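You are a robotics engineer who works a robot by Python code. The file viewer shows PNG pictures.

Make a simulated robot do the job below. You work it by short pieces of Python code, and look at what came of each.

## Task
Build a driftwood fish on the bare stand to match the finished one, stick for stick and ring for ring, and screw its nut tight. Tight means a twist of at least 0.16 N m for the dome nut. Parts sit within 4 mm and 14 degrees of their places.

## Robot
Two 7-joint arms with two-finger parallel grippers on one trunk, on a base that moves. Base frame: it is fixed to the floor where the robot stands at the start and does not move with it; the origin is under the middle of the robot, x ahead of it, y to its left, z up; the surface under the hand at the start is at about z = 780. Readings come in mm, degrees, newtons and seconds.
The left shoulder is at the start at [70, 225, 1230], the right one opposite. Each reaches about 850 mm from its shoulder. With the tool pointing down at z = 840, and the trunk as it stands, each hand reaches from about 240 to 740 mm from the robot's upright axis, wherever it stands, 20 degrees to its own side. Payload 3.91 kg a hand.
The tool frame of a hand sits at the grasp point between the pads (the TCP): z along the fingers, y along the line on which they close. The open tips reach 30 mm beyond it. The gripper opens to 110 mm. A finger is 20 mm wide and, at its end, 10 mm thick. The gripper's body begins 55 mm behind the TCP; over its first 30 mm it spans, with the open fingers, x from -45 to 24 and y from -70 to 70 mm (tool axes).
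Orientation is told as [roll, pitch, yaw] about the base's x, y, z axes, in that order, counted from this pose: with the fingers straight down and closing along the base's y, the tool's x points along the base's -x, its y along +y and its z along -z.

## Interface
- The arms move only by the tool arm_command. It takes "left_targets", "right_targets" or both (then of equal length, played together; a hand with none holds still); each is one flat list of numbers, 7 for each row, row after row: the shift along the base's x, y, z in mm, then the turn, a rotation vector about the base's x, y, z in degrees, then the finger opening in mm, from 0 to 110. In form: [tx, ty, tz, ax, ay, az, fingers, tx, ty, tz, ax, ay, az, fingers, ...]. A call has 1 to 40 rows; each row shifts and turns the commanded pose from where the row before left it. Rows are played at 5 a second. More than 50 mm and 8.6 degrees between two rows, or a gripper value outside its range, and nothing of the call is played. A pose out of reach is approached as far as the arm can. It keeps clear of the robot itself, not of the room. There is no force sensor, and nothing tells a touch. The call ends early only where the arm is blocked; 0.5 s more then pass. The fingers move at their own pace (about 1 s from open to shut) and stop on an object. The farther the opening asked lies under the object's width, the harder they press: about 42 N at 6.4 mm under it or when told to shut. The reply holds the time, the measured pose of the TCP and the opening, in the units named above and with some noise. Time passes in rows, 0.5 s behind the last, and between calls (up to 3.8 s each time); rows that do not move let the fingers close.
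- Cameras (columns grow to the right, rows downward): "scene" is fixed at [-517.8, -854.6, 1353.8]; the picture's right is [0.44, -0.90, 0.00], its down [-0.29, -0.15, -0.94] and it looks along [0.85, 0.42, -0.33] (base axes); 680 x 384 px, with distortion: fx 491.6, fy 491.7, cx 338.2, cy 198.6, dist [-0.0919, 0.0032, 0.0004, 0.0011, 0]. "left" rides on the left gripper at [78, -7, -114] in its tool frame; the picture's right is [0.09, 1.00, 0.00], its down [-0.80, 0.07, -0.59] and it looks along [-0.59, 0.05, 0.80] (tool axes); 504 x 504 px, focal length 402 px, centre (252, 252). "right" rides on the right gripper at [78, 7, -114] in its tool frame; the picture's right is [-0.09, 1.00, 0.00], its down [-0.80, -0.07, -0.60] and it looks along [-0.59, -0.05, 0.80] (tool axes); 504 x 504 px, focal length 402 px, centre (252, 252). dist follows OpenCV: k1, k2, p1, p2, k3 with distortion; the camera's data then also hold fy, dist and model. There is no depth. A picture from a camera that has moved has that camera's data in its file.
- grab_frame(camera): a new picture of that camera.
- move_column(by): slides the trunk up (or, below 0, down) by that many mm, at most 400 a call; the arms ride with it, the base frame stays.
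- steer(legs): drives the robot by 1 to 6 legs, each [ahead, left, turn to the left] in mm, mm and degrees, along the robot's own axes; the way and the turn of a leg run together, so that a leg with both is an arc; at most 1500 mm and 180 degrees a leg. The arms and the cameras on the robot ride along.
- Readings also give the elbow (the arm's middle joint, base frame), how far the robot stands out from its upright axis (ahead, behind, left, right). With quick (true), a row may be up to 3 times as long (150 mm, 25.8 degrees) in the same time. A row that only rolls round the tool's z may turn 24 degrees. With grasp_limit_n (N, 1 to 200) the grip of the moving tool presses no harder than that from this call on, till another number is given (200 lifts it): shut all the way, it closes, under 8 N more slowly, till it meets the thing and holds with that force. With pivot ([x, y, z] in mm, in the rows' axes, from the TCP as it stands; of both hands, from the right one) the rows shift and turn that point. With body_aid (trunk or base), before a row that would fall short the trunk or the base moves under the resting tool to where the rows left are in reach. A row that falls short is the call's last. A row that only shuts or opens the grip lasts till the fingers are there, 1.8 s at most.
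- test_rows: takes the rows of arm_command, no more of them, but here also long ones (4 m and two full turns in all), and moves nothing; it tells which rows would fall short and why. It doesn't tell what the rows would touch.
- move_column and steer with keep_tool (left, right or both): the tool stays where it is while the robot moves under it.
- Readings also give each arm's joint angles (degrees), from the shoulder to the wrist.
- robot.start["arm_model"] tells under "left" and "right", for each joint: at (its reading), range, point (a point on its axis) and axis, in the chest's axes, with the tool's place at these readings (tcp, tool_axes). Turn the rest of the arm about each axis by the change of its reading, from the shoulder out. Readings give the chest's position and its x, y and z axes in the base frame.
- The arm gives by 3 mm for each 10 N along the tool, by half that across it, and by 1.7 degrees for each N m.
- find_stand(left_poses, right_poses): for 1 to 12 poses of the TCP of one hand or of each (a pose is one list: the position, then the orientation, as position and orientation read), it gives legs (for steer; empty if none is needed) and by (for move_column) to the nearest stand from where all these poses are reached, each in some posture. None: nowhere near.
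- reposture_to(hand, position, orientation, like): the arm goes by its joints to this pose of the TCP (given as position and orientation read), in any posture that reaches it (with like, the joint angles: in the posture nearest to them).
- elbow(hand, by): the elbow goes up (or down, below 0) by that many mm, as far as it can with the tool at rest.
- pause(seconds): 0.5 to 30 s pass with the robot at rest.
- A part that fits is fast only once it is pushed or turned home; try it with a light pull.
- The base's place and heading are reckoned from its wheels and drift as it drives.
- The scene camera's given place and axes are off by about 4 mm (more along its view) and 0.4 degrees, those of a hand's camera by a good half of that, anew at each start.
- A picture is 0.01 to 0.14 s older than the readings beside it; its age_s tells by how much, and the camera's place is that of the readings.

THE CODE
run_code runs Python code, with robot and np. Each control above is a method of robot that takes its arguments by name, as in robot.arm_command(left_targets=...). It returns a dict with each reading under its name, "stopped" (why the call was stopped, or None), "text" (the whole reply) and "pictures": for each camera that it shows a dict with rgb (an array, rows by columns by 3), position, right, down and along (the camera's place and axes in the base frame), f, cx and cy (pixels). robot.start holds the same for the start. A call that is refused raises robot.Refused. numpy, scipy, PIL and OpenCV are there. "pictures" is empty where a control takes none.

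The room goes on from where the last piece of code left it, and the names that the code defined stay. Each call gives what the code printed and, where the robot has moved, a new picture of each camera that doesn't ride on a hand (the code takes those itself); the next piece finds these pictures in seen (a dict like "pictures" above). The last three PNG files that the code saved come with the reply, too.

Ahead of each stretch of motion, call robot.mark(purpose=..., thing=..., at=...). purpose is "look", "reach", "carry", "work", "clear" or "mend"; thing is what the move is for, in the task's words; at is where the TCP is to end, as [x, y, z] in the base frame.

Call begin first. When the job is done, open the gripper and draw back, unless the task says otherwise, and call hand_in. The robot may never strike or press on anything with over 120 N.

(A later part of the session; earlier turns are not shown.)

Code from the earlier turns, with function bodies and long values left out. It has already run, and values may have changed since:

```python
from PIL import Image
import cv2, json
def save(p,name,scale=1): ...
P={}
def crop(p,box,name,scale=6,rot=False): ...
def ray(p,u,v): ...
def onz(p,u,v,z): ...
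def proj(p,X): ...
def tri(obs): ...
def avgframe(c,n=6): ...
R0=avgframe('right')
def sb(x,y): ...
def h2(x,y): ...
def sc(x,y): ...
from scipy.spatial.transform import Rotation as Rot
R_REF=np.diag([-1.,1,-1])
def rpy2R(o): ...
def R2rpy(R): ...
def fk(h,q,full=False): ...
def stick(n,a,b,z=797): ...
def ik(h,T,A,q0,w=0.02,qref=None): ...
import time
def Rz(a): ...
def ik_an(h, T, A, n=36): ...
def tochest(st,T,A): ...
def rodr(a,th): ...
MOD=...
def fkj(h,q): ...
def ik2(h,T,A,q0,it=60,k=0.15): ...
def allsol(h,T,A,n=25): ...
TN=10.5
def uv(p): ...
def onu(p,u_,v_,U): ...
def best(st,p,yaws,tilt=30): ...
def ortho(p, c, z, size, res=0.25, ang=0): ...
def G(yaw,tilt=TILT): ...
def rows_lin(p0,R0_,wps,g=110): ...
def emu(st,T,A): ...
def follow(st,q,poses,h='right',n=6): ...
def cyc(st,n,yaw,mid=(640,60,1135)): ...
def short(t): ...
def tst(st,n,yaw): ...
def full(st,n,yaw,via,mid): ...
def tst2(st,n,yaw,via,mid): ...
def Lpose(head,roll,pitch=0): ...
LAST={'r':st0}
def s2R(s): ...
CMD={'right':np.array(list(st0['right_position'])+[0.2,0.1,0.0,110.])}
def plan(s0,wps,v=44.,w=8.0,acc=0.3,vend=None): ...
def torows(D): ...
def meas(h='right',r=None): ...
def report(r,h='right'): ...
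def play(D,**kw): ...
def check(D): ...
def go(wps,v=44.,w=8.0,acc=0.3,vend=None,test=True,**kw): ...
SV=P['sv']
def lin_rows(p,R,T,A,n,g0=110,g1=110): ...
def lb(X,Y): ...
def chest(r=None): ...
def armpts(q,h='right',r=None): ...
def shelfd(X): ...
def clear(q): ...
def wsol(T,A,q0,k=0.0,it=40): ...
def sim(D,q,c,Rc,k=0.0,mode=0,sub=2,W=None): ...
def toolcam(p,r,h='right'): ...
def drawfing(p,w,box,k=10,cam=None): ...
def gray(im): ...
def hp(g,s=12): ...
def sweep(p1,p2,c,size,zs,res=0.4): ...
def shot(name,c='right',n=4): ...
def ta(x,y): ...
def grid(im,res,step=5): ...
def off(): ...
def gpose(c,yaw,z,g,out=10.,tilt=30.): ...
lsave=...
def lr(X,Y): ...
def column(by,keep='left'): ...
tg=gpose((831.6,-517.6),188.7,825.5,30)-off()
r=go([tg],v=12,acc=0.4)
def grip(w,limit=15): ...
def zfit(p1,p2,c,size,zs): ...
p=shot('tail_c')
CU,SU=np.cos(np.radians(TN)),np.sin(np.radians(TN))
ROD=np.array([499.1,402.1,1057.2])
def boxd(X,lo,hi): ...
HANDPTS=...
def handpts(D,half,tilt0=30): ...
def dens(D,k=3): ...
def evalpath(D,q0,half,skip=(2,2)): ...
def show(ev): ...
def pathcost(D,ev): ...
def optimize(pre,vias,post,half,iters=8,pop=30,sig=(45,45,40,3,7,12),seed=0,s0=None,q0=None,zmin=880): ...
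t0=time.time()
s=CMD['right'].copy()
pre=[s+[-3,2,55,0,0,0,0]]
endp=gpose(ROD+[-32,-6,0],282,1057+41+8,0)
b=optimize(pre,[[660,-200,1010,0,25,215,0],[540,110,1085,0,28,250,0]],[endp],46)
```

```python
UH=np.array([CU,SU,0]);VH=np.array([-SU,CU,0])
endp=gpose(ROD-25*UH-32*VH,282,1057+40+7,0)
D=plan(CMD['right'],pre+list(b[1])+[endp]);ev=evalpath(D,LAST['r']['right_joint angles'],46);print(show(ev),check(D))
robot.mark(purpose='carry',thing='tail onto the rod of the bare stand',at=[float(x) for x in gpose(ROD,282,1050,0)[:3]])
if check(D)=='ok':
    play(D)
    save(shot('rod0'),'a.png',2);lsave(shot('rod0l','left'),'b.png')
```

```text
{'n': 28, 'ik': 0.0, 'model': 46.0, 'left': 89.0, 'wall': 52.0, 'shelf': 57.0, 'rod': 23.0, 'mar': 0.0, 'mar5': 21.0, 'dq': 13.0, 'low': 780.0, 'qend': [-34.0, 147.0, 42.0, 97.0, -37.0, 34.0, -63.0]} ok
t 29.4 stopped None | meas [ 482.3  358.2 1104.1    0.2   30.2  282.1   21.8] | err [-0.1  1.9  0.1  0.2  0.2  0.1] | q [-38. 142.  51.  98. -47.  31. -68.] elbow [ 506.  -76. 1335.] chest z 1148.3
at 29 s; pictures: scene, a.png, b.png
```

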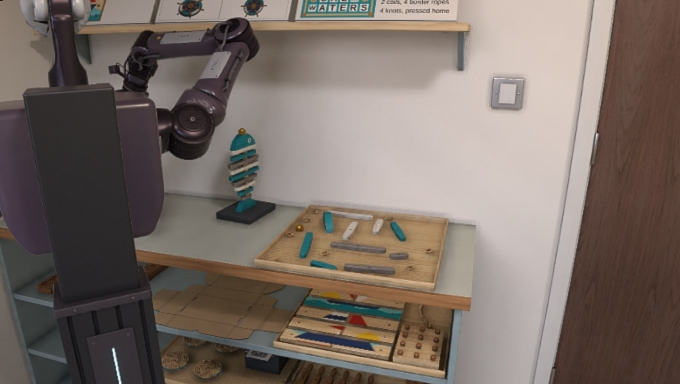

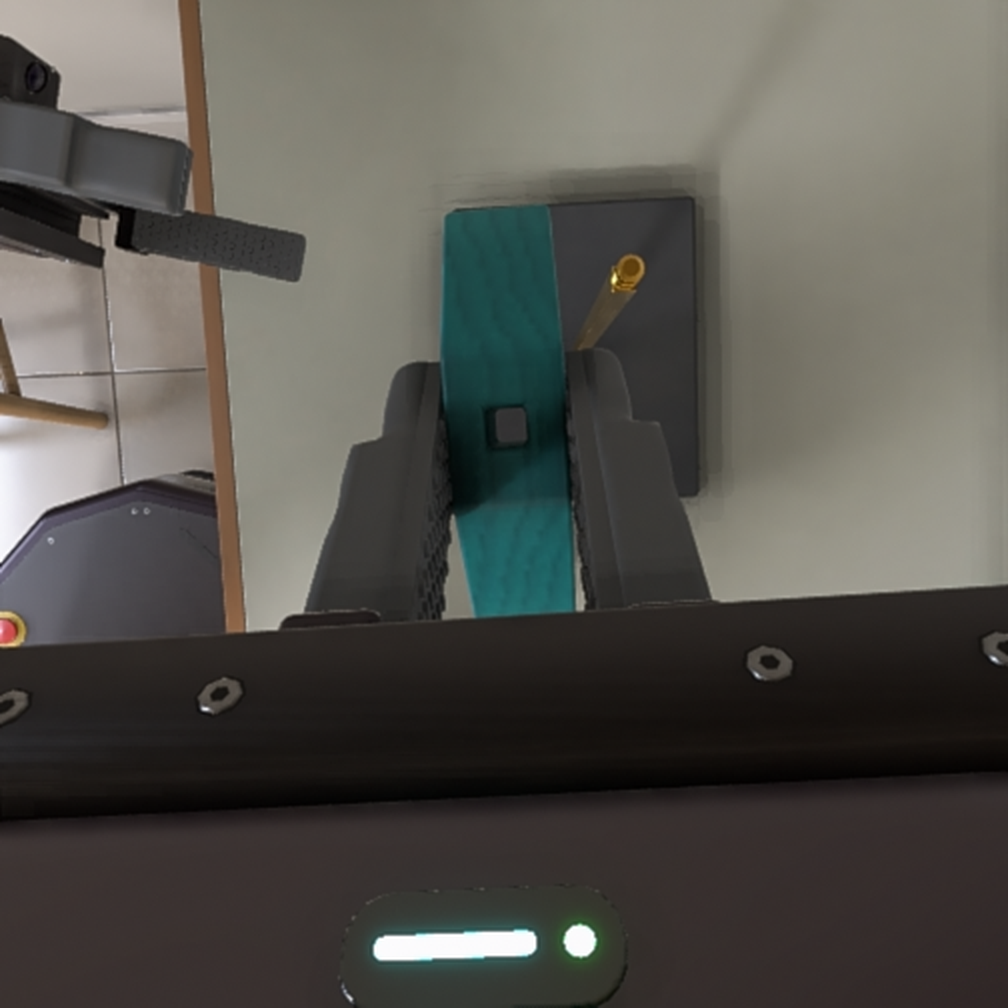

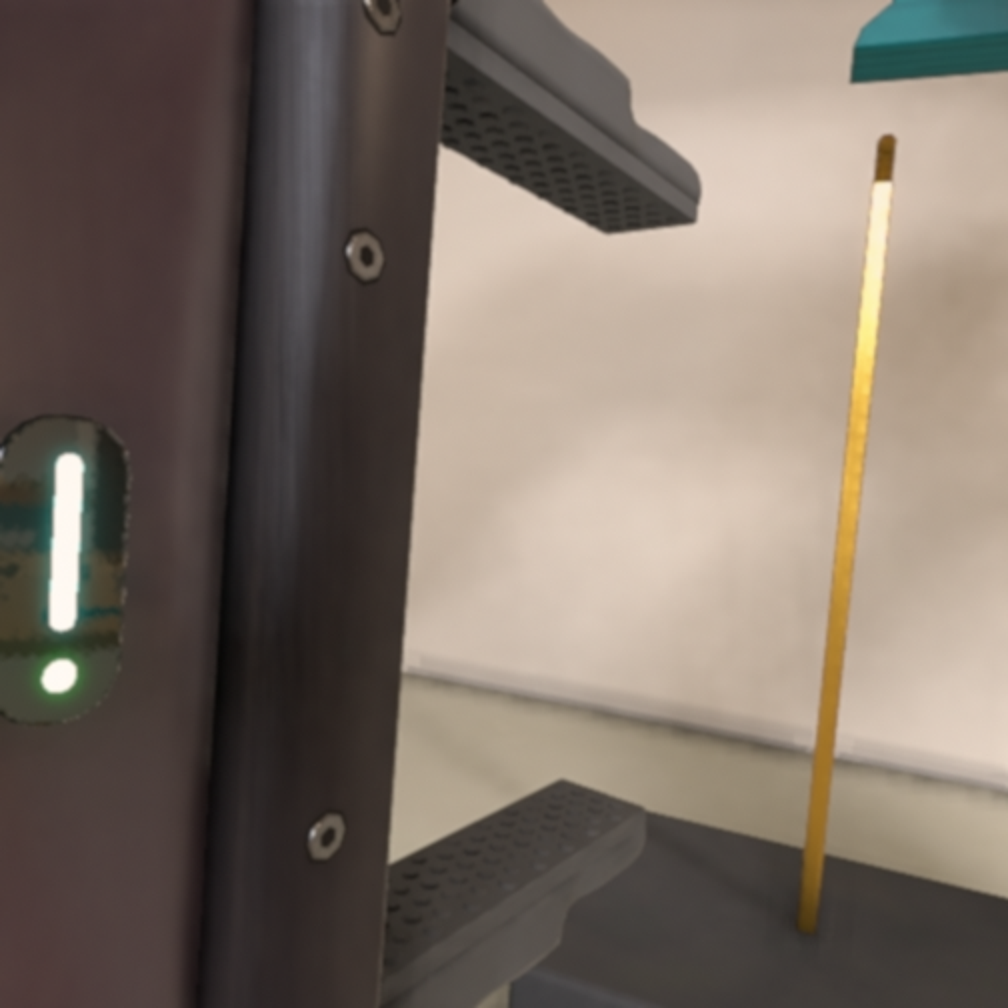

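```python
p=P['rod0'];pl_=P['rod0l']
crop(p,(230,110,340,240),'a.png',8)
c=[onz(p,*h2(*q),800) for q in [(455,210),(694,198),(697,494)]]
print(np.round(c,1),np.degrees(np.arctan2(*(c[1]-c[2])[1::-1])),np.degrees(np.arctan2(*(c[1]-c[0])[1::-1])),np.linalg.norm(c[1]-c[2]),np.linalg.norm(c[1]-c[0]))
print('tip',onz(p,*h2(631,268),1057),tri([(p,*h2(631,268)),(pl_,*lr(887,134))]))
Image.fromarray(np.rot90(pl_['rgb'].astype(np.uint8),-1)[0:110,400:504]).resize((832,880),Image.BICUBIC).save('b.png')
a=np.hstack([ortho(P[n],(850,-490),784,(130,120),0.25,TN)[0] for n in ('tail_h2','tail_g2')]);Image.fromarray(a).save('c.png')
```

```text
[[425.  475.4 800. ]
 [550.  497.2 800. ]
 [576.6 342.4 800. ]] 99.74029080520275 9.86016879111573 157.0613281253272 126.86472280679286
tip [ 501.8726674   406.61699591 1057.        ] (array([ 502.14716972,  404.10564951, 1059.01533262]), [array([0.2, 5. ]), array([-0.4,  3.5])])
at 29 s; pictures: a.png, b.png, c.png
```

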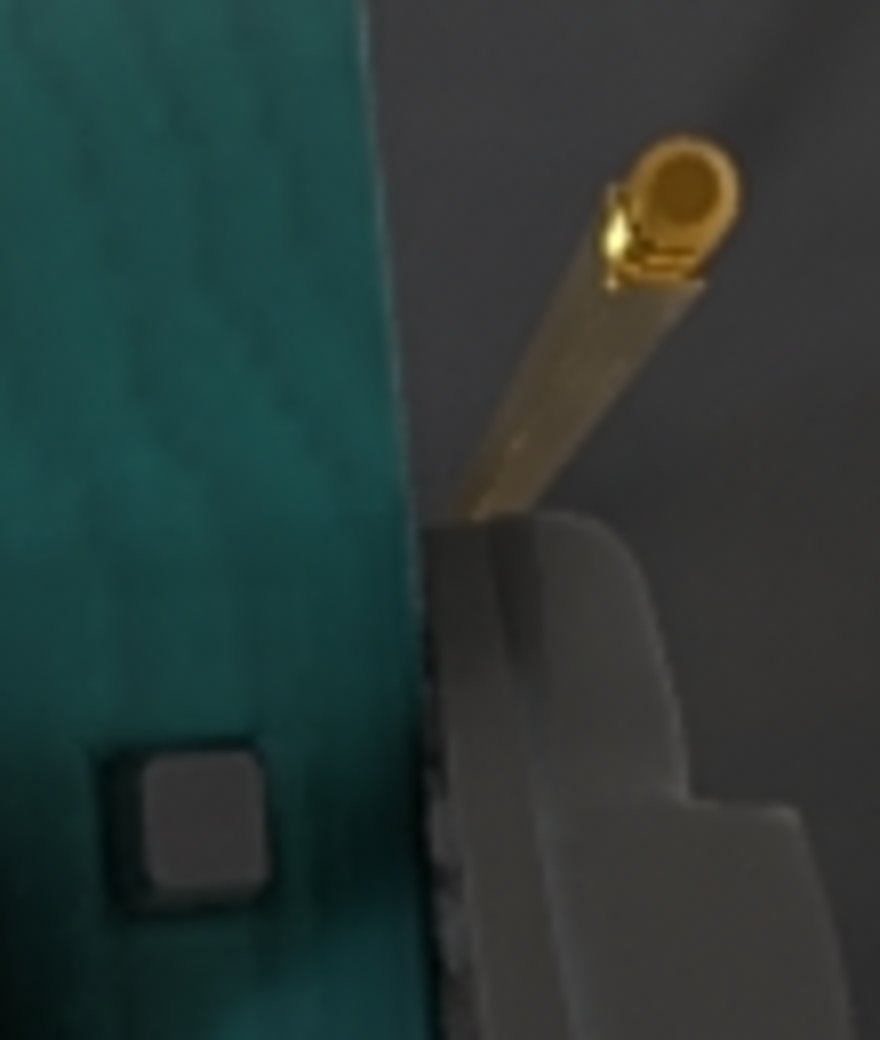

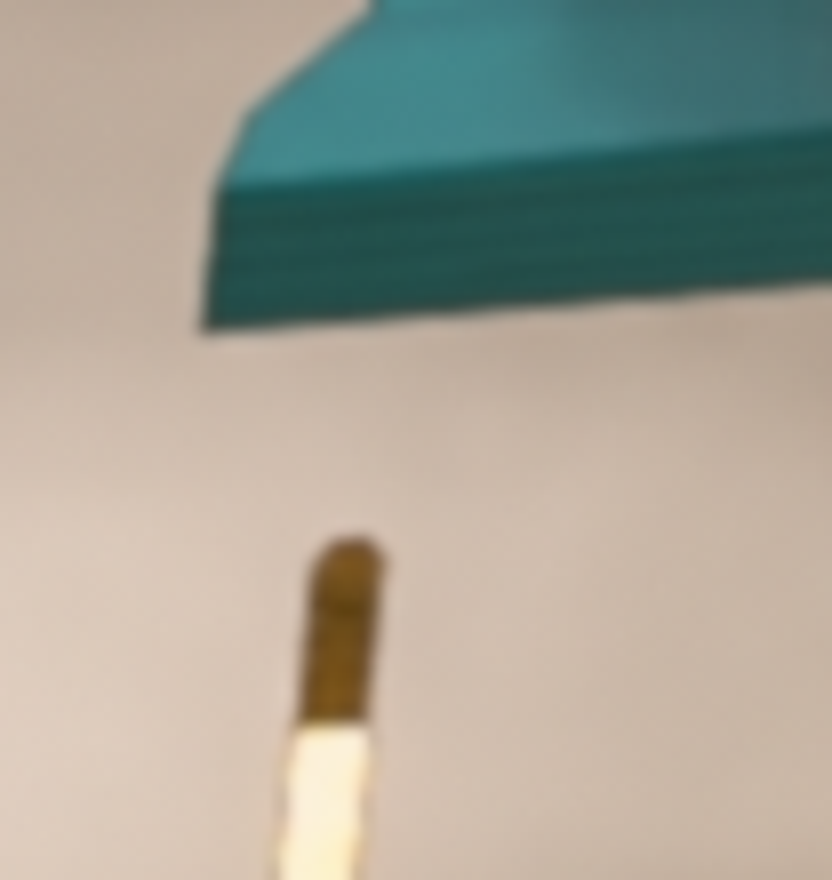

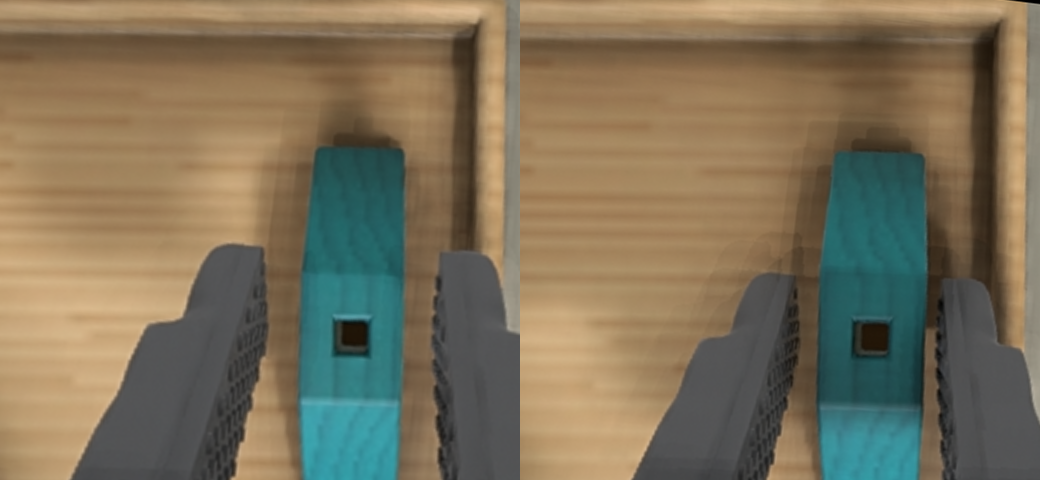

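```python
def cb(box,k): return lambda x,y:(box[0]+x/k-.5,box[1]+y/k-.5)
f=cb((230,110),8);m=meas()
tip=onz(p,*f(686,190),1057);top=onz(p,*f(183,826),m[2]-10.8);bot=onz(p,*f(210,822),m[2]-39.8)
print(tip,top,bot)
hole=(top+bot)/2;hole[2]=bot[2]
HT=s2R(m).T@(hole-m[:3]);print('hole in tool',HT)
ROD=np.array([tip[0],tip[1],1057.]);RYAW=279.8
def rodpose(HT,dz,tilt=30,yaw=None,g=0):
    yaw=RYAW if yaw is None else yaw
    return np.r_[ROD+[0,0,dz]-G(yaw,tilt)@HT,0,tilt,yaw,g]
tg=rodpose(HT,4)-off();print(tg)
r=go([tg],v=15,acc=0.5)
def rodview(name):
    p=shot(name);q=shot(name+'l','left')
    a=np.array(Image.fromarray(p['rgb'].astype(np.uint8)).crop((216,165,296,255)).resize((800,900),Image.BICUBIC))
    b=np.array(Image.fromarray(np.rot90(q['rgb'].astype(np.uint8),-1)[0:150,394:504]).resize((660,900),Image.BICUBIC))
    Image.fromarray(np.hstack([a,b])).save('a.png');return p,q
if r: rodview('rod1')
```

```text
[ 501.96726565  406.73955449 1057.        ] [ 480.22393876  368.04130204 1093.3       ] [ 480.41703953  368.14277319 1064.3       ]
hole in tool [-11.30207178   0.00023763  39.47244666]
[ 503.78961484  395.03481802 1100.73517744   -0.2          29.8         279.7           0.        ]
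t 31.4 stopped None | meas [ 503.9  394.8 1102.9   -0.1   29.8  280.    21.8] | err [ 0.1 -0.2  2.2  0.1  0.   0.3] | q [-48. 146.  59.  86. -53.  30. -73.] elbow [ 508.  -34. 1318.] chest z 1148.5
at 31 s; pictures: scene, a.png
```

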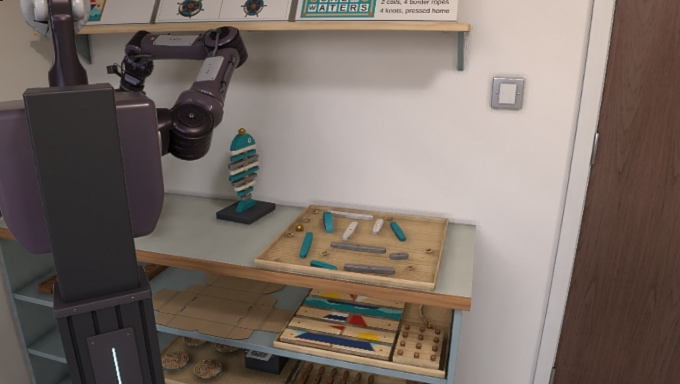

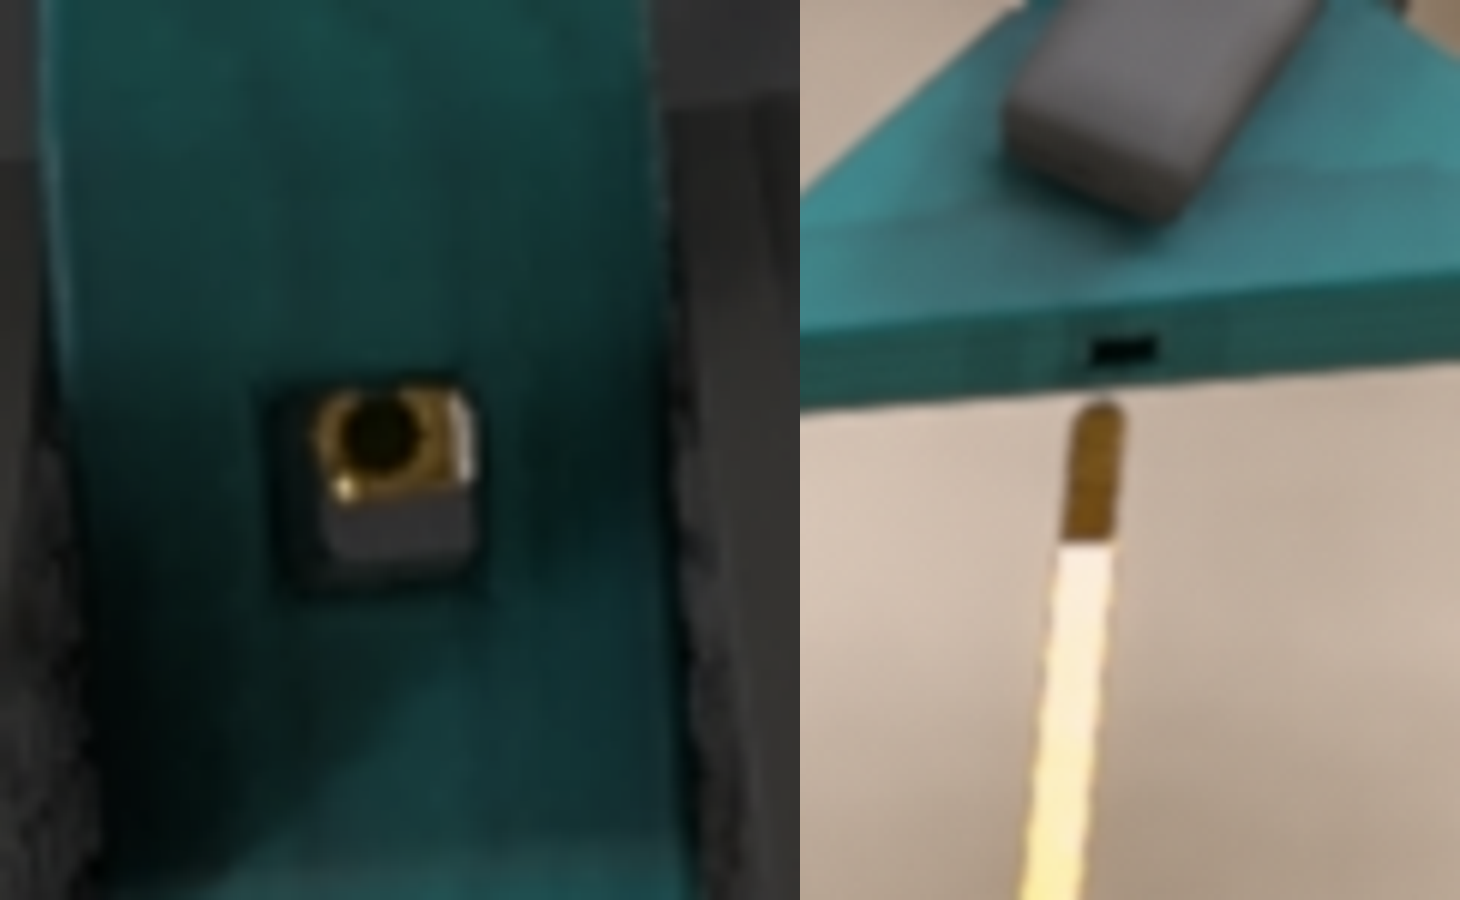

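```python
fv=cb((216,165),10)
def offset(p,tip_px,hole_px,zb):
    a=onz(p,*fv(*tip_px),1057);b=onz(p,*fv(*hole_px),zb);return a,(a-b)*[1,1,0]
a,d=offset(P['rod1'],(380,435),(405,477),meas()[2]-39.8);print(a,d)
s=CMD['right'].copy();s[:3]+=d
def insert(s,gap,depth):
    dz=lambda z:s+[0,0,-z,0,0,0,0]
    zs=[max(gap-3,0),gap,gap+4,gap+10,gap+17]
    while zs[-1]<gap+depth-1: zs.append(min(zs[-1]+min(16,max(5,(gap+depth-zs[-1])*0.6)),gap+depth))
    return np.array([CMD['right'],dz(max(gap-4,0)*0.5)]+[dz(z) for z in zs])
D=insert(s,6,60);print(D[:,2].round(1),check(D))
play(D)
p,q=rodview('rod2');lsave(q,'b.png')
```

```text
[ 502.21305385  406.18672368 1057.        ] [-1.53702836  1.6739993  -0.        ]
[1100.7 1099.7 1097.7 1094.7 1090.7 1084.7 1077.7 1061.7 1045.7 1039.1 1034.7] ok
t 33.8 stopped None | meas [ 504.2  397.3 1036.4   -0.1   29.8  280.    21.8] | err [1.9 0.6 1.7 0.1 0.  0.3] | q [-55. 144.  60.  89. -49.  22. -73.] elbow [ 524.  -29. 1285.] chest z 1148.7
at 34 s; pictures: scene, a.png, b.png
```

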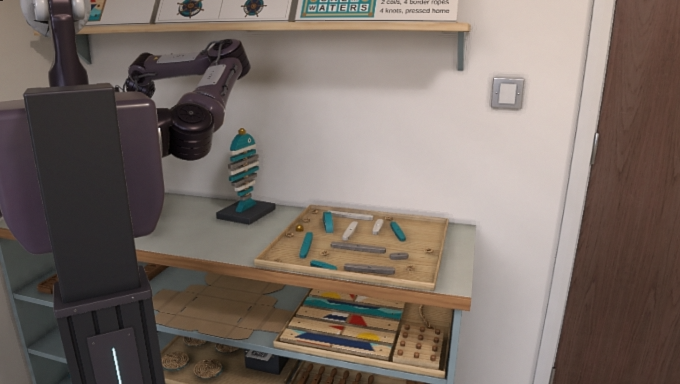

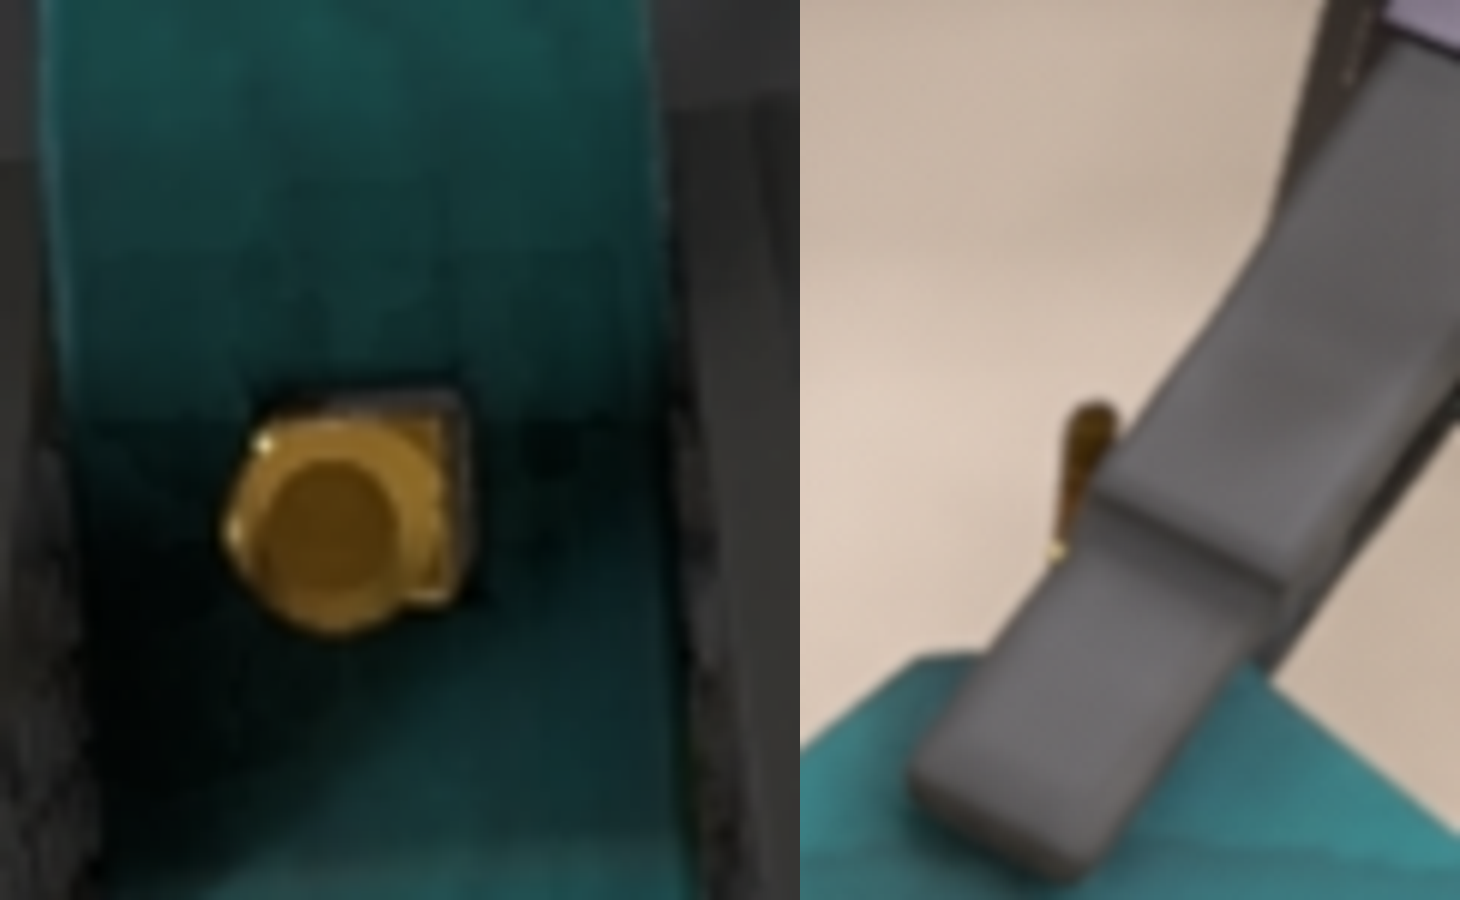

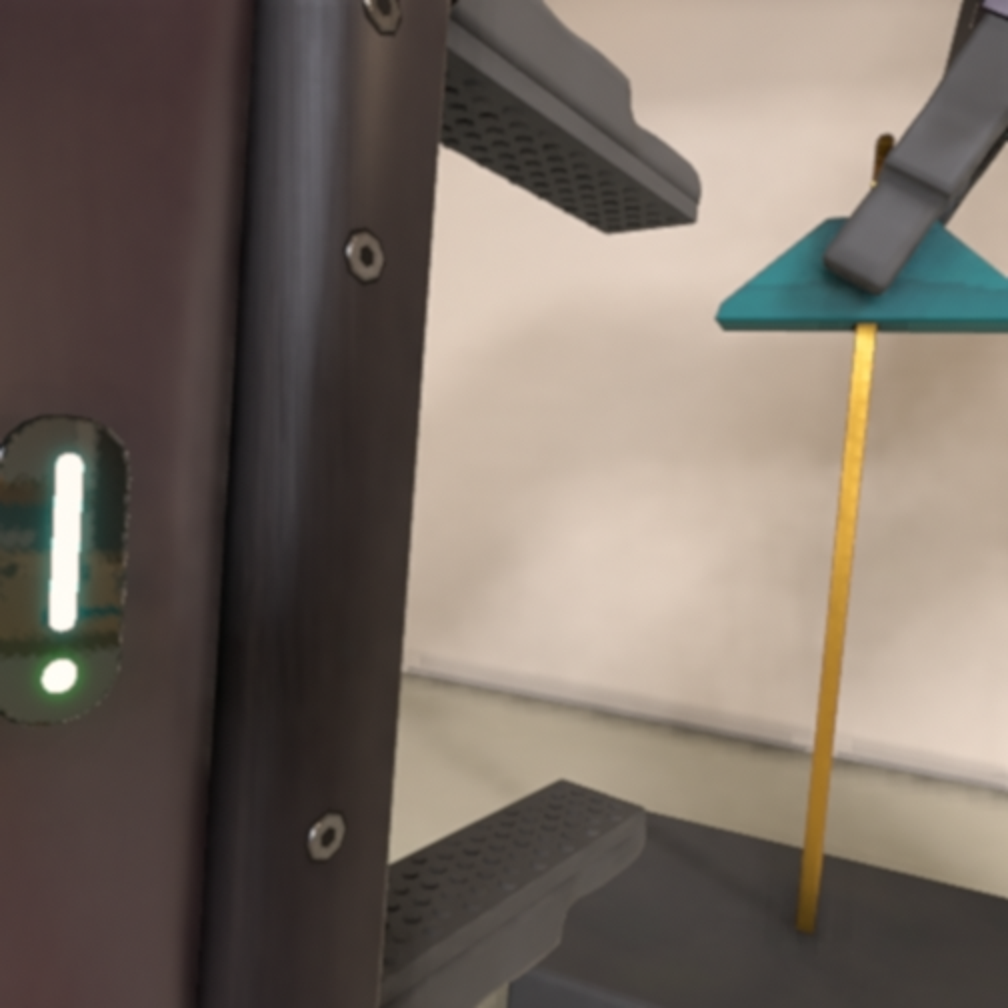

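```python
robot.mark(purpose='clear',thing='tail',at=[float(x) for x in CMD['right'][:3]])
grip(42,15)
def lview(name='b.png'):
    q=shot('lv','left');im=np.rot90(q['rgb'].astype(np.uint8),-1)[30:504,280:504];Image.fromarray(im).resize((448,948),Image.BICUBIC).save(name);return q
lview()
ROD=np.array([502.2,407.5,1057.])
PARTS=dict(grey_S=((603,-479),303.5,24),grey_M=((502,-438),285.5,63),teal_S=((464,-327),267,39),teal_L=((561,-223),202,77),grey_L=((606,-360),281.5,77))
im,bk=ortho(SV,(735,-340),797,(480,280),0.35,TN)
for n,q,y,h in [('white_L',(455,112),279.5,77),('white_M',(548,461),190.5,63),('white_S',(755,309),191.5,51),('teal_M',(934,361),211,63)]: PARTS[n]=(tuple(bk(*q).round()),y,h)
PARTS['head']=((725,-205),212,56)
for i,(p_,q) in dict(ring0=(SV,(80,167)),ring1=(SV,(87,345)),ring5=(SV,(625,145)),ring3=(R0,(781,166)),ring4=(R0,(586,388)),ring6=(R0,(198,617))).items(): PARTS[i]=(tuple(onz(p_,*h2(*q),789)[:2].round()),None,13)
PARTS['ring2']=((604,-143),None,13);PARTS['ring7']=((555,-527),None,13);PARTS['nut']=((652,-148),None,10)
print(PARTS)
def plan_reach(n,yaw=None,g=44,zh=868,vias=None,iters=6,seed=0,tilt=30,out=10,zg=815):
    c,y,h=PARTS[n];yaw=yaw or y;s=CMD['right'].copy()
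    pre=[s+np.r_[-28*VH+[0,0,6],0,0,0,0]];pre[0][6]=g
    hov=gpose(c,yaw,zh,g,out,tilt)
    vias=vias or [[521,82,1050,0,17,(231+yaw)/2+10,g],[0.5*(650+c[0]),0.5*(c[1]-130),965,0,20,(yaw+230)/2,g]]
    b=optimize(pre,vias,[hov],0,iters=iters,seed=seed,zmin=zh+15)
    D=b[2];Dt=np.vstack([D,plan(D[-1],[D[-1]-[0,0,zh-zg,0,0,0,0]],v=14)[1:]])
    Q,E=sim(Dt,LAST['r']['right_joint angles'],*chest(),0.1,1)
    c_=check(Dt);print(n,yaw,round(b[0],1),b[1].round().tolist(),show(b[3]),'grasp q',Q[-1].round(),E.max().round(1),c_)
    return D,c_=='ok'
Dn,ok=plan_reach('grey_S')
```

```text
t 34.8 stopped None | meas [ 504.6  398.1 1035.1   -0.2   29.8  280.    42.1] | err [2.3 1.4 0.4 0.  0.  0.3] | q [-55. 144.  60.  89. -49.  22. -73.] elbow [ 523.  -30. 1284.] chest z 1148.7
{'grey_S': ((603, -479), 303.5, 24), 'grey_M': ((502, -438), 285.5, 63), 'teal_S': ((464, -327), 267, 39), 'teal_L': ((561, -223), 202, 77), 'grey_L': ((606, -360), 281.5, 77), 'white_L': ((np.float64(819.0), np.float64(-243.0)), 279.5, 77), 'white_M': ((np.float64(705.0), np.float64(-297.0)), 190.5, 63), 'white_S': ((np.float64(771.0), np.float64(-358.0)), 191.5, 51), 'teal_M': ((np.float64(764.0), np.float64(-423.0)), 211, 63), 'head': ((725, -205), 212, 56), 'ring0': ((np.float64(805.0), np.float64(-120.0)), None, 13), 'ring1': ((np.float64(727.0), np.float64(-134.0)), None, 13), 'ring5': ((np.float64(859.0), np.float64(-360.0)), None, 13), 'ring3': ((np.float64(439.0), np.float64(-209.0)), None, 13), 'ring4': ((np.float64(539.0), np.float64(-296.0)), None, 13), 'ring6': ((np.float64(680.0), np.float64(-544.0)), None, 13), 'ring2': ((604, -143), None, 13), 'ring7': ((555, -527), None, 13), 'nut': ((652, -148), None, 10)}
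grey_S 303.5 33.0 [[517.0, 10.0, 1093.0, -5.0, 4.0, 309.0, 44.0], [583.0, -324.0, 903.0, 1.0, 24.0, 289.0, 44.0]] {'n': 25, 'ik': 0.0, 'model': 86.0, 'left': 86.0, 'wall': 183.0, 'shelf': 44.0, 'rod': 39.0, 'mar': 0.0, 'mar5': 0.0, 'dq': 14.0, 'low': 826.0, 'qend': [42.0, 113.0, -131.0, 51.0, 1.0, 86.0, -172.0]} grasp q [  59.  108. -147.   46.    1.   83. -172.] 0.9 ok
at 35 s; pictures: scene, b.png
```

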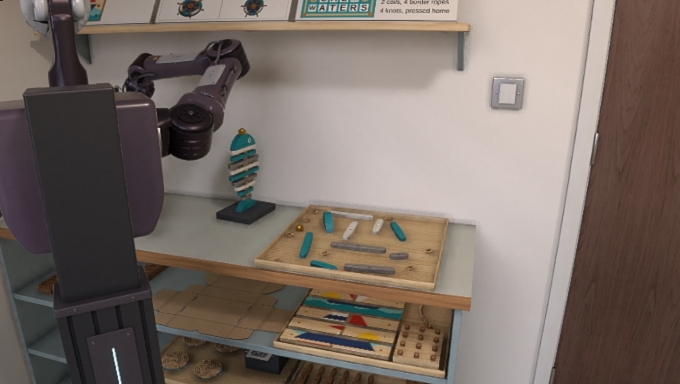

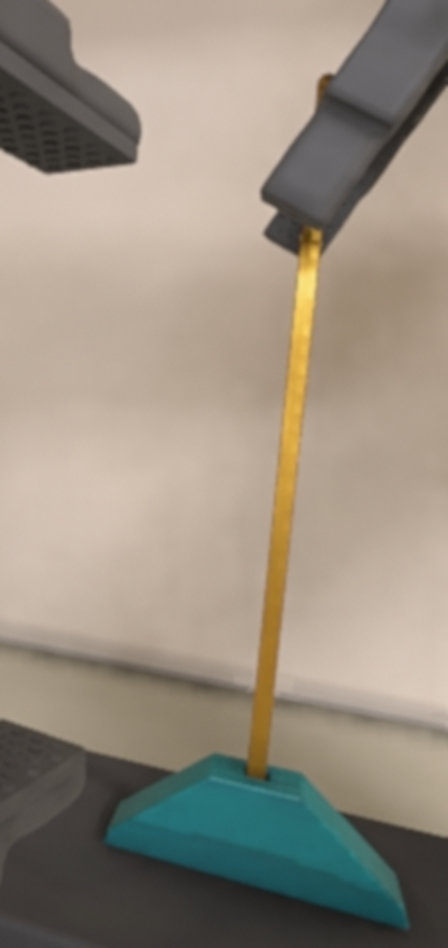

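```python
Dn,ok=plan_reach('grey_S',123.5,vias=[[525,82,1050,0,20,225,44],[620,-230,950,0,25,165,44]],iters=7)
```

```text
grey_S 123.5 33.3 [[545.0, 70.0, 1102.0, 0.0, 13.0, 225.0, 44.0], [640.0, -240.0, 938.0, 0.0, 23.0, 162.0, 44.0]] {'n': 26, 'ik': 0.0, 'model': 60.0, 'left': 86.0, 'wall': 181.0, 'shelf': 59.0, 'rod': 40.0, 'mar': 0.0, 'mar5': 0.0, 'dq': 14.0, 'low': 826.0, 'qend': [58.0, 147.0, -104.0, 108.0, -44.0, -14.0, -15.0]} grasp q [  46.  135. -113.  106.  -27.  -14.   -6.] 0.0 ok
at 35 s; pictures: scene
```

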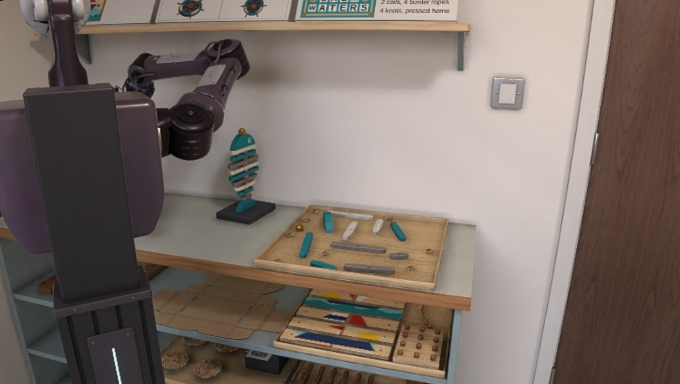

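```python
from scipy import ndimage as ndi
def findstick(p,c,yaw,half,z=796.5,res=0.2,color=None,showit=True):
    ang=yaw+180;im,bk=ortho(p,c,z,(70,110),res,ang)
    lab=cv2.cvtColor(im,cv2.COLOR_RGB2LAB).astype(float);H,W=im.shape[:2]
    g=cv2.GaussianBlur(gray(im),(0,0),1.0/res)
    # hole: darkest spot against its surround, near the middle
    sur=cv2.GaussianBlur(gray(im),(0,0),4.0/res);sc_=(g+4)/(sur+4)
    yy,xx=np.mgrid[:H,:W];sc_[(np.abs(xx-W/2)>12/res)|(np.abs(yy-H/2)>14/res)]=9
    j,i=np.unravel_index(sc_.argmin(),sc_.shape)
    ref=np.median(np.vstack([lab[j+int(k/res)-8:j+int(k/res)+8,i-8:i+8].reshape(-1,3) for k in (-10,10)]),0)
    d=np.hypot(lab[...,1]-ref[1],lab[...,2]-ref[2]);wood=np.median(lab[:40].reshape(-1,3),0)
    dw=np.hypot(lab[...,1]-wood[1],lab[...,2]-wood[2]);m=(d<dw*0.8)&(lab[...,0]>0.45*ref[0])
    L=min(half-8,36);rows=[]
    for k in list(np.arange(-L,-6.5,1.))+list(np.arange(7,L+.1,1.)):
        y=int(j+k/res)
        if not 0<=y<H: continue
        row=ndi.binary_closing(m[y],iterations=5);lb_,_=ndi.label(row)
        if lb_[i]==0: continue
        xs=np.where(lb_==lb_[i])[0]
        if 12<len(xs)*res<27: rows.append((y,xs.mean(),len(xs)*res))
    rows=np.array(rows);pf=np.polyfit(rows[:,0],rows[:,1],1)
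    head=ang+np.degrees(np.arctan(pf[0]));cx=np.polyval(pf,j)
    cen=bk(i,j)
    if showit:
        v=im.copy();cv2.line(v,(int(np.polyval(pf,0)),0),(int(np.polyval(pf,H)),H),(255,0,0),1);cv2.circle(v,(int(i),int(j)),int(4/res),(255,255,0),1)
        Image.fromarray(np.hstack([v,cv2.resize(p['rgb'][0:330,90:420].astype(np.uint8),(H,H),interpolation=cv2.INTER_CUBIC)])).save('a.png')
    print('hole',cen.round(1),'yaw',round(head-180,1),'mid-line off',round((cx-i)*res,1),'width',rows[:,2].max().round(1),len(rows))
    return cen,head-180
Dn[:,6]=42
robot.mark(purpose='reach',thing='short grey stick',at=[float(x) for x in Dn[-1,:2]]+[816.])
play(Dn);p=shot('h')
cen,yw=findstick(p,PARTS['grey_S'][0],123.5,24)
```

```text
t 41.1 stopped None | meas [ 599.3 -469.7  867.9    0.3   29.8  123.9   42.1] | err [ 1.8  1.  -0.1  0.3 -0.2  0.4] | q [  52.  145. -105.  109.  -39.  -12.  -12.] elbow [ 313. -372. 1291.] chest z 1151.2
hole [ 603.5 -483.9] yaw 123.9 mid-line off -0.6 width 25.4 20
at 41 s; pictures: scene, a.png
```

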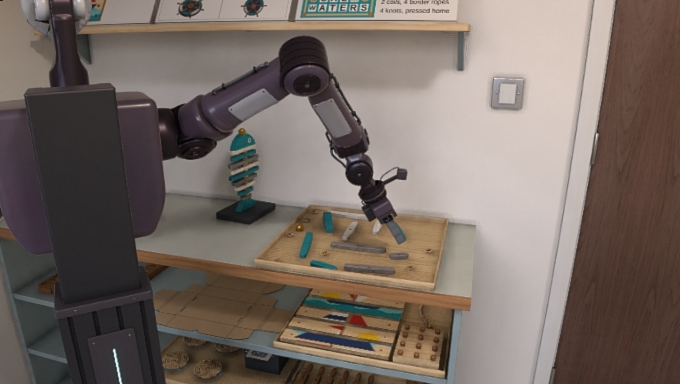

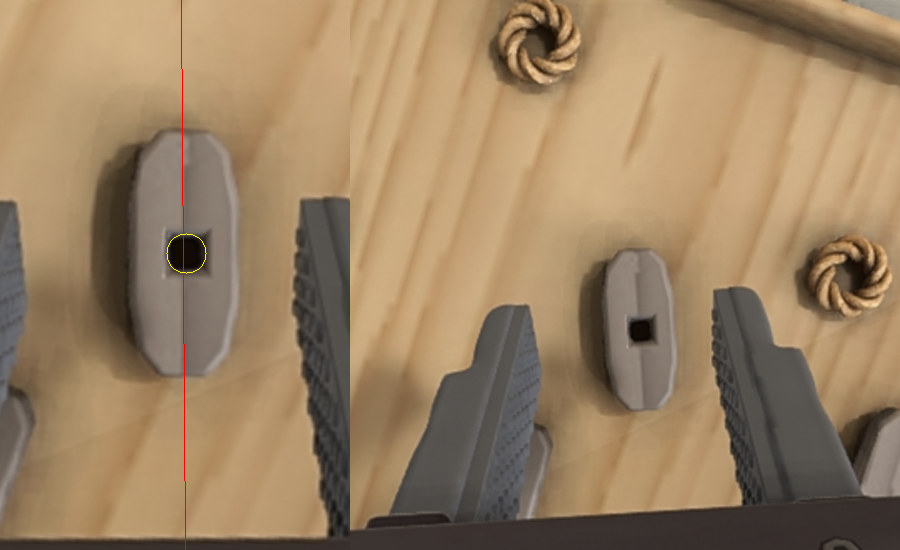

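```python
q=P['rod1l']
def lv6(x,y): return (y/6-.5,504-(394+(x-800)/6)-.5)
Uf=uv(ROD)[0]-11
print('finger corner',onu(q,*lv6(1165,222),Uf).round(1),'tail bottom',onu(q,*lv6(1165,294),Uf).round(1),'tip',onu(q,*lv6(1103,403),uv(ROD)[0]).round(1),'hole',onu(q,*lv6(1124,350),uv(ROD)[0]).round(1))
def descend(cen,yw,zg,out=10,tilt=30):
    tg=gpose(cen,yw,zg,CMD['right'][6],out,tilt)-off();tg[6]=CMD['right'][6]
    w=tg.copy();w[2]+=0.45*(CMD['right'][2]-tg[2])
    return go([w,tg],v=20,acc=0.5,vend=0.25)
r=descend(cen,yw,818);p=shot('g')
cen2,yw2=findstick(p,cen,yw,24)
m=meas();print('in tool',(Rz(-m[5])@np.r_[cen2-m[:2],0]).round(1))
```

```text
finger corner [ 493.1  396.  1071.5] tail bottom [ 493.3  395.3 1064.4] tip [ 503.3  401.7 1058.4] hole [ 503.6  400.2 1063.8]
t 42.6 stopped None | meas [ 597.7 -475.6  819.6   -0.1   30.3  124.    42.1] | err [1.6 0.9 1.5 0.2 0.1 0.5] | q [  48.  137. -113.  106.  -27.  -14.   -8.] elbow [ 352. -369. 1283.] chest z 1151.7
hole [ 604.1 -484. ] yaw 130.9 mid-line off 0.2 width 26.8 8
in tool [-10.6  -0.7   0. ]
at 43 s; pictures: scene, a.png
```

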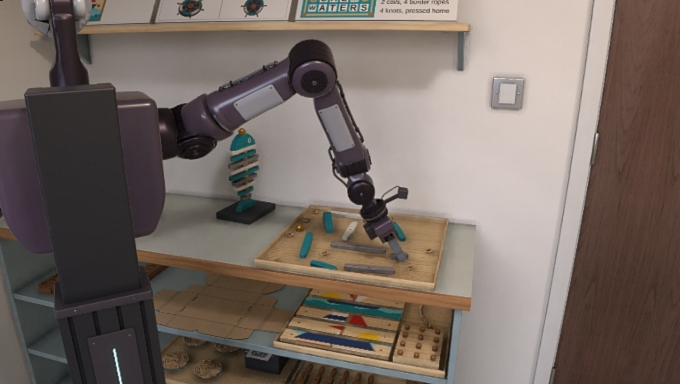

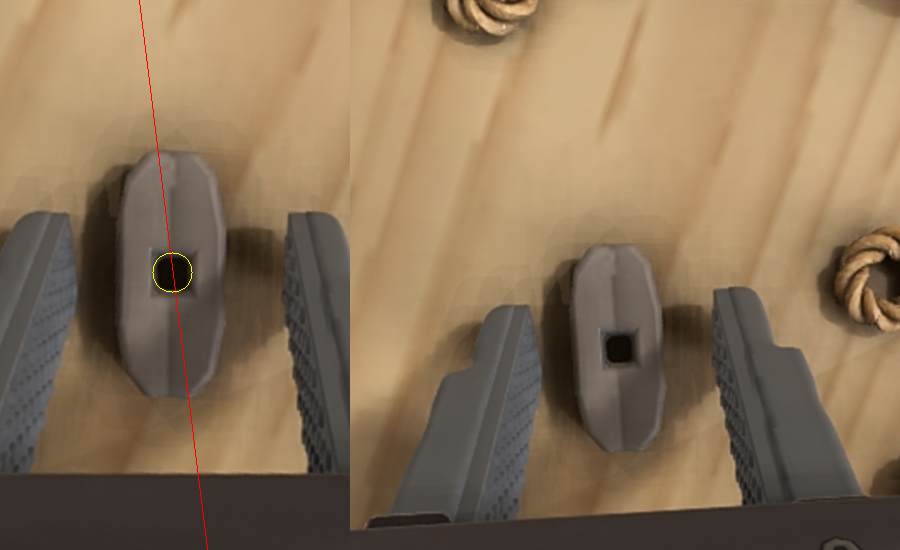

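```python
FLOOR=785.3;ROD[2]=1058.
def holepx(p,ztop,expect):
    # centre of the dark hole near the expected world point
    res=0.1;im,bk=ortho(p,expect,ztop,(24,24),res,0);g=cv2.GaussianBlur(gray(im),(0,0),0.5/res)
    yy,xx=np.mgrid[:240,:240];g2=cv2.GaussianBlur(g,(0,0),1.5/res)+((xx-120)**2+(yy-120)**2>55**2)*999
    j,i=np.unravel_index(g2.argmin(),g2.shape);ring=(np.hypot(xx-i,yy-j)>60)&(np.hypot(xx-i,yy-j)<80)
    th=g[j,i]+0.35*(np.median(g[ring])-g[j,i]);lb_,_=ndi.label((g<th)&(np.hypot(xx-i,yy-j)<58));cy,cx=ndi.center_of_mass(lb_==lb_[j,i])
    return np.r_[bk(cx,cy),ztop]
def plan_carry(HT,half,vias=None,iters=6,seed=0,tilt=30,yaw=None,gap=5,lift=50):
    s=CMD['right'].copy();pre=[s+[0,0,lift,0,0,0,0]]
    end=rodpose(HT,gap,tilt,yaw)-[0.6,0.6,1.0,0,0,0,0]
    post=[end+np.r_[-42*VH-12*UH+[0,0,9],0,0,-1,0],end];y=s[5]
    vias=vias or [[0.5*(650+s[0]),0.5*(s[1]-130),975,0,20,(y+230)/2,0],[521,82,1065,0,17,(231+y)/4+120,0]]
    b=optimize(pre,vias,post,half,iters=iters,seed=seed,zmin=s[2]+lift+20)
    D=b[2];Dt=np.vstack([D,plan(D[-1],[D[-1]-[0,0,65,0,0,0,0]],v=25)[1:]])
    c_=check(Dt);print(round(b[0],1),b[1].round().tolist(),show(b[3]),c_)
    ev=b[3];return D,(c_=='ok' and ev['model']>30 and ev['shelf']>18 and ev['rod']>4 and ev['left']>20 and ev['wall']>2)
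def grasp_measure(cen,thick,limit=15):
    grip(0,limit);p=shot('c');m=meas()
    h=holepx(p,FLOOR+thick/2,np.r_[cen,0]);h[2]=FLOOR
    HT=s2R(m).T@(h-m[:3]);print('width',m[6],'hole',h.round(1),'HT',HT.round(1));return HT,m[6]
HT,w=grasp_measure(cen2,12.5)
Dc,ok=plan_carry(HT,24)
if ok and 15<w<26:
    robot.mark(purpose='carry',thing='short grey stick onto the rod',at=[float(x) for x in Dc[-1,:3]-[0,0,60]])
    play(Dc);p,q=rodview('v')
```

```text
t 44.7 stopped None | meas [ 598.1 -475.2  820.1    0.    30.2  124.    21.7] | err [2.  1.3 2.  0.3 0.  0.5] | q [  48.  137. -113.  106.  -27.  -14.   -8.] elbow [ 354. -366. 1284.] chest z 1149.9
width 21.7 hole [ 602.3 -485.3  785.3] HT [-8.2  2.2 35.5]
32.1 [[647.0, -282.0, 924.0, 2.0, 2.0, 149.0, 0.0], [512.0, 147.0, 1076.0, 1.0, 27.0, 232.0, 0.0]] {'n': 28, 'ik': 0.0, 'model': 56.0, 'left': 101.0, 'wall': 154.0, 'shelf': 37.0, 'rod': 20.0, 'mar': 0.0, 'mar5': 25.0, 'dq': 12.0, 'low': 776.0, 'qend': [-50.0, 147.0, 60.0, 84.0, -54.0, 29.0, -74.0]} ok
t 51.5 stopped None | meas [ 503.4  392.9 1098.7   -0.1   30.3  279.7   21.7] | err [ 2.1 -3.2  1.9 -0.1  0.3 -0.1] | q [-48. 146.  58.  87. -51.  29. -72.] elbow [ 509.  -37. 1315.] chest z 1150.3
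at 51 s; pictures: scene, a.png
```

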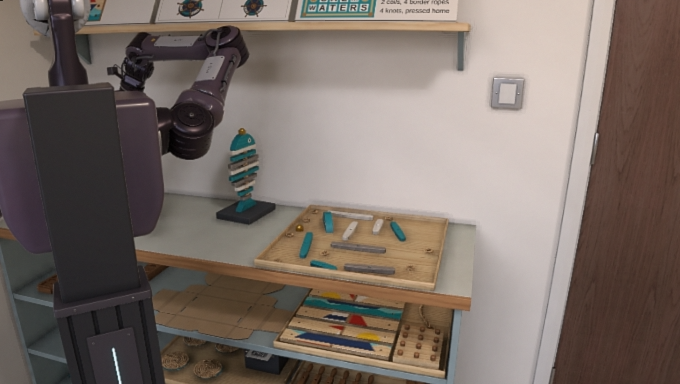

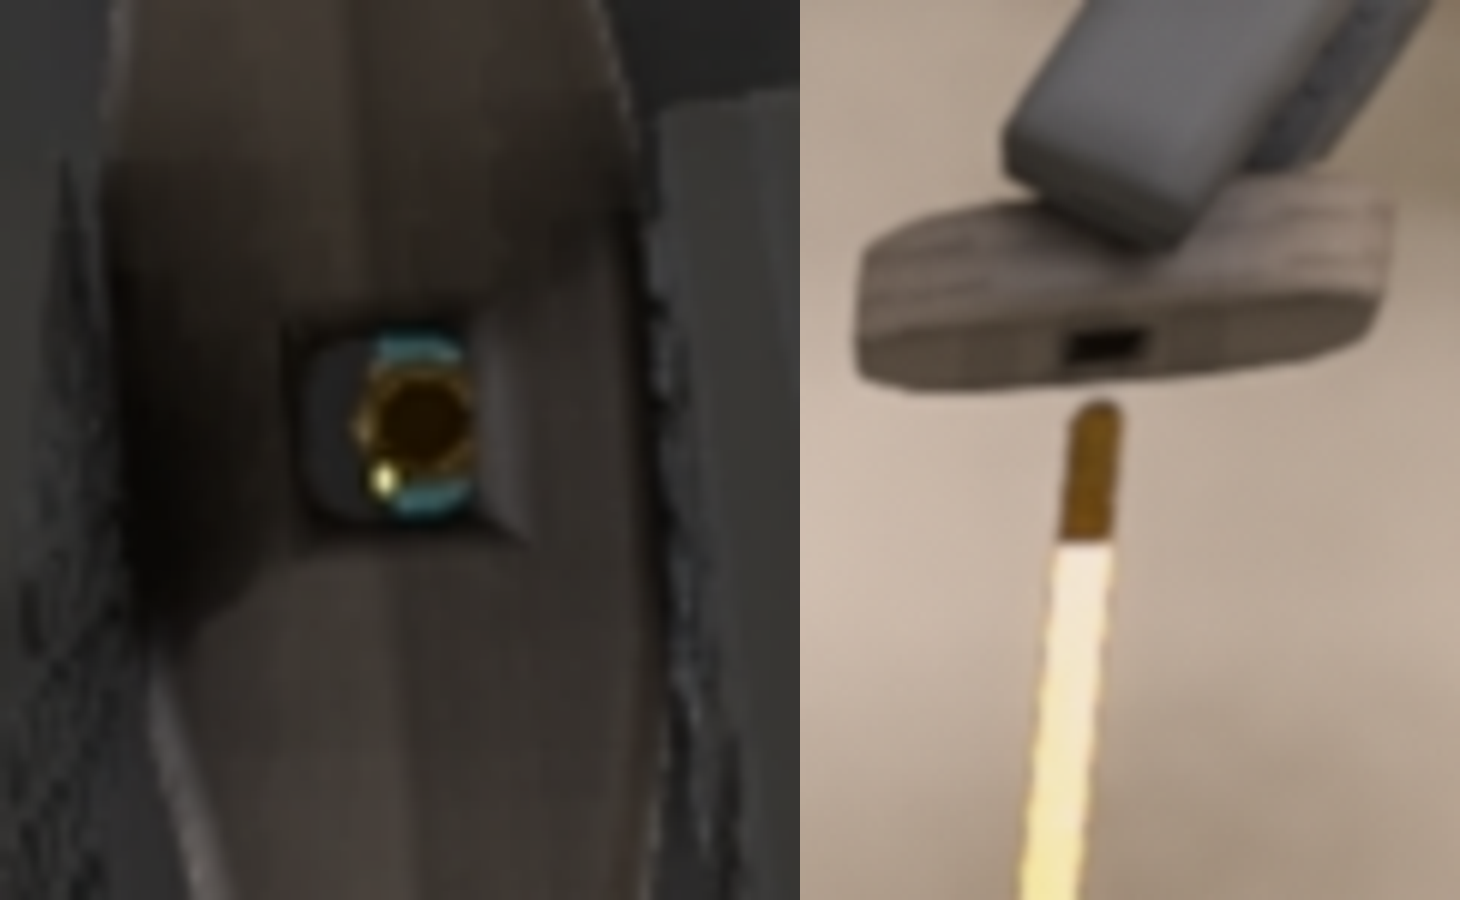

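```python
def thread(tip_px,hole_px,HT,depth=70,name='v',gap=None):
    m=meas();zb=(m[:3]+s2R(m)@HT)[2];gap=gap or zb-ROD[2]
    a,d=offset(P[name],tip_px,hole_px,zb+2);print('tip',a.round(1),'corr',d.round(1),'gap',round(gap,1))
    s=CMD['right'].copy();s[:3]+=d
    D=insert(s,gap,depth);c=check(D)
    if c!='ok': print(c);return
    play(D);p=shot('w');q=shot('wl','left')
    a=np.array(Image.fromarray(p['rgb'].astype(np.uint8)).crop((196,140,316,290)).resize((480,600),Image.BICUBIC))
    b=np.array(Image.fromarray(np.rot90(q['rgb'].astype(np.uint8),-1)[30:330,304:504]).resize((400,600),Image.BICUBIC))
    Image.fromarray(np.hstack([a,b])).save('a.png')
thread((422,420),(390,428),HT)
```

```text
tip [ 503.4  406.  1057. ] corr [ 1.   0.5 -0. ] gap 5.9
t 54.0 stopped None | meas [ 502.9  396.4 1021.8    0.3   30.1  280.1   21.7] | err [ 0.6 -0.2  0.9  0.3  0.1  0.3] | q [-55. 144.  56.  91. -46.  21. -72.] elbow [ 524.  -29. 1284.] chest z 1149.5
at 54 s; pictures: scene, a.png
```

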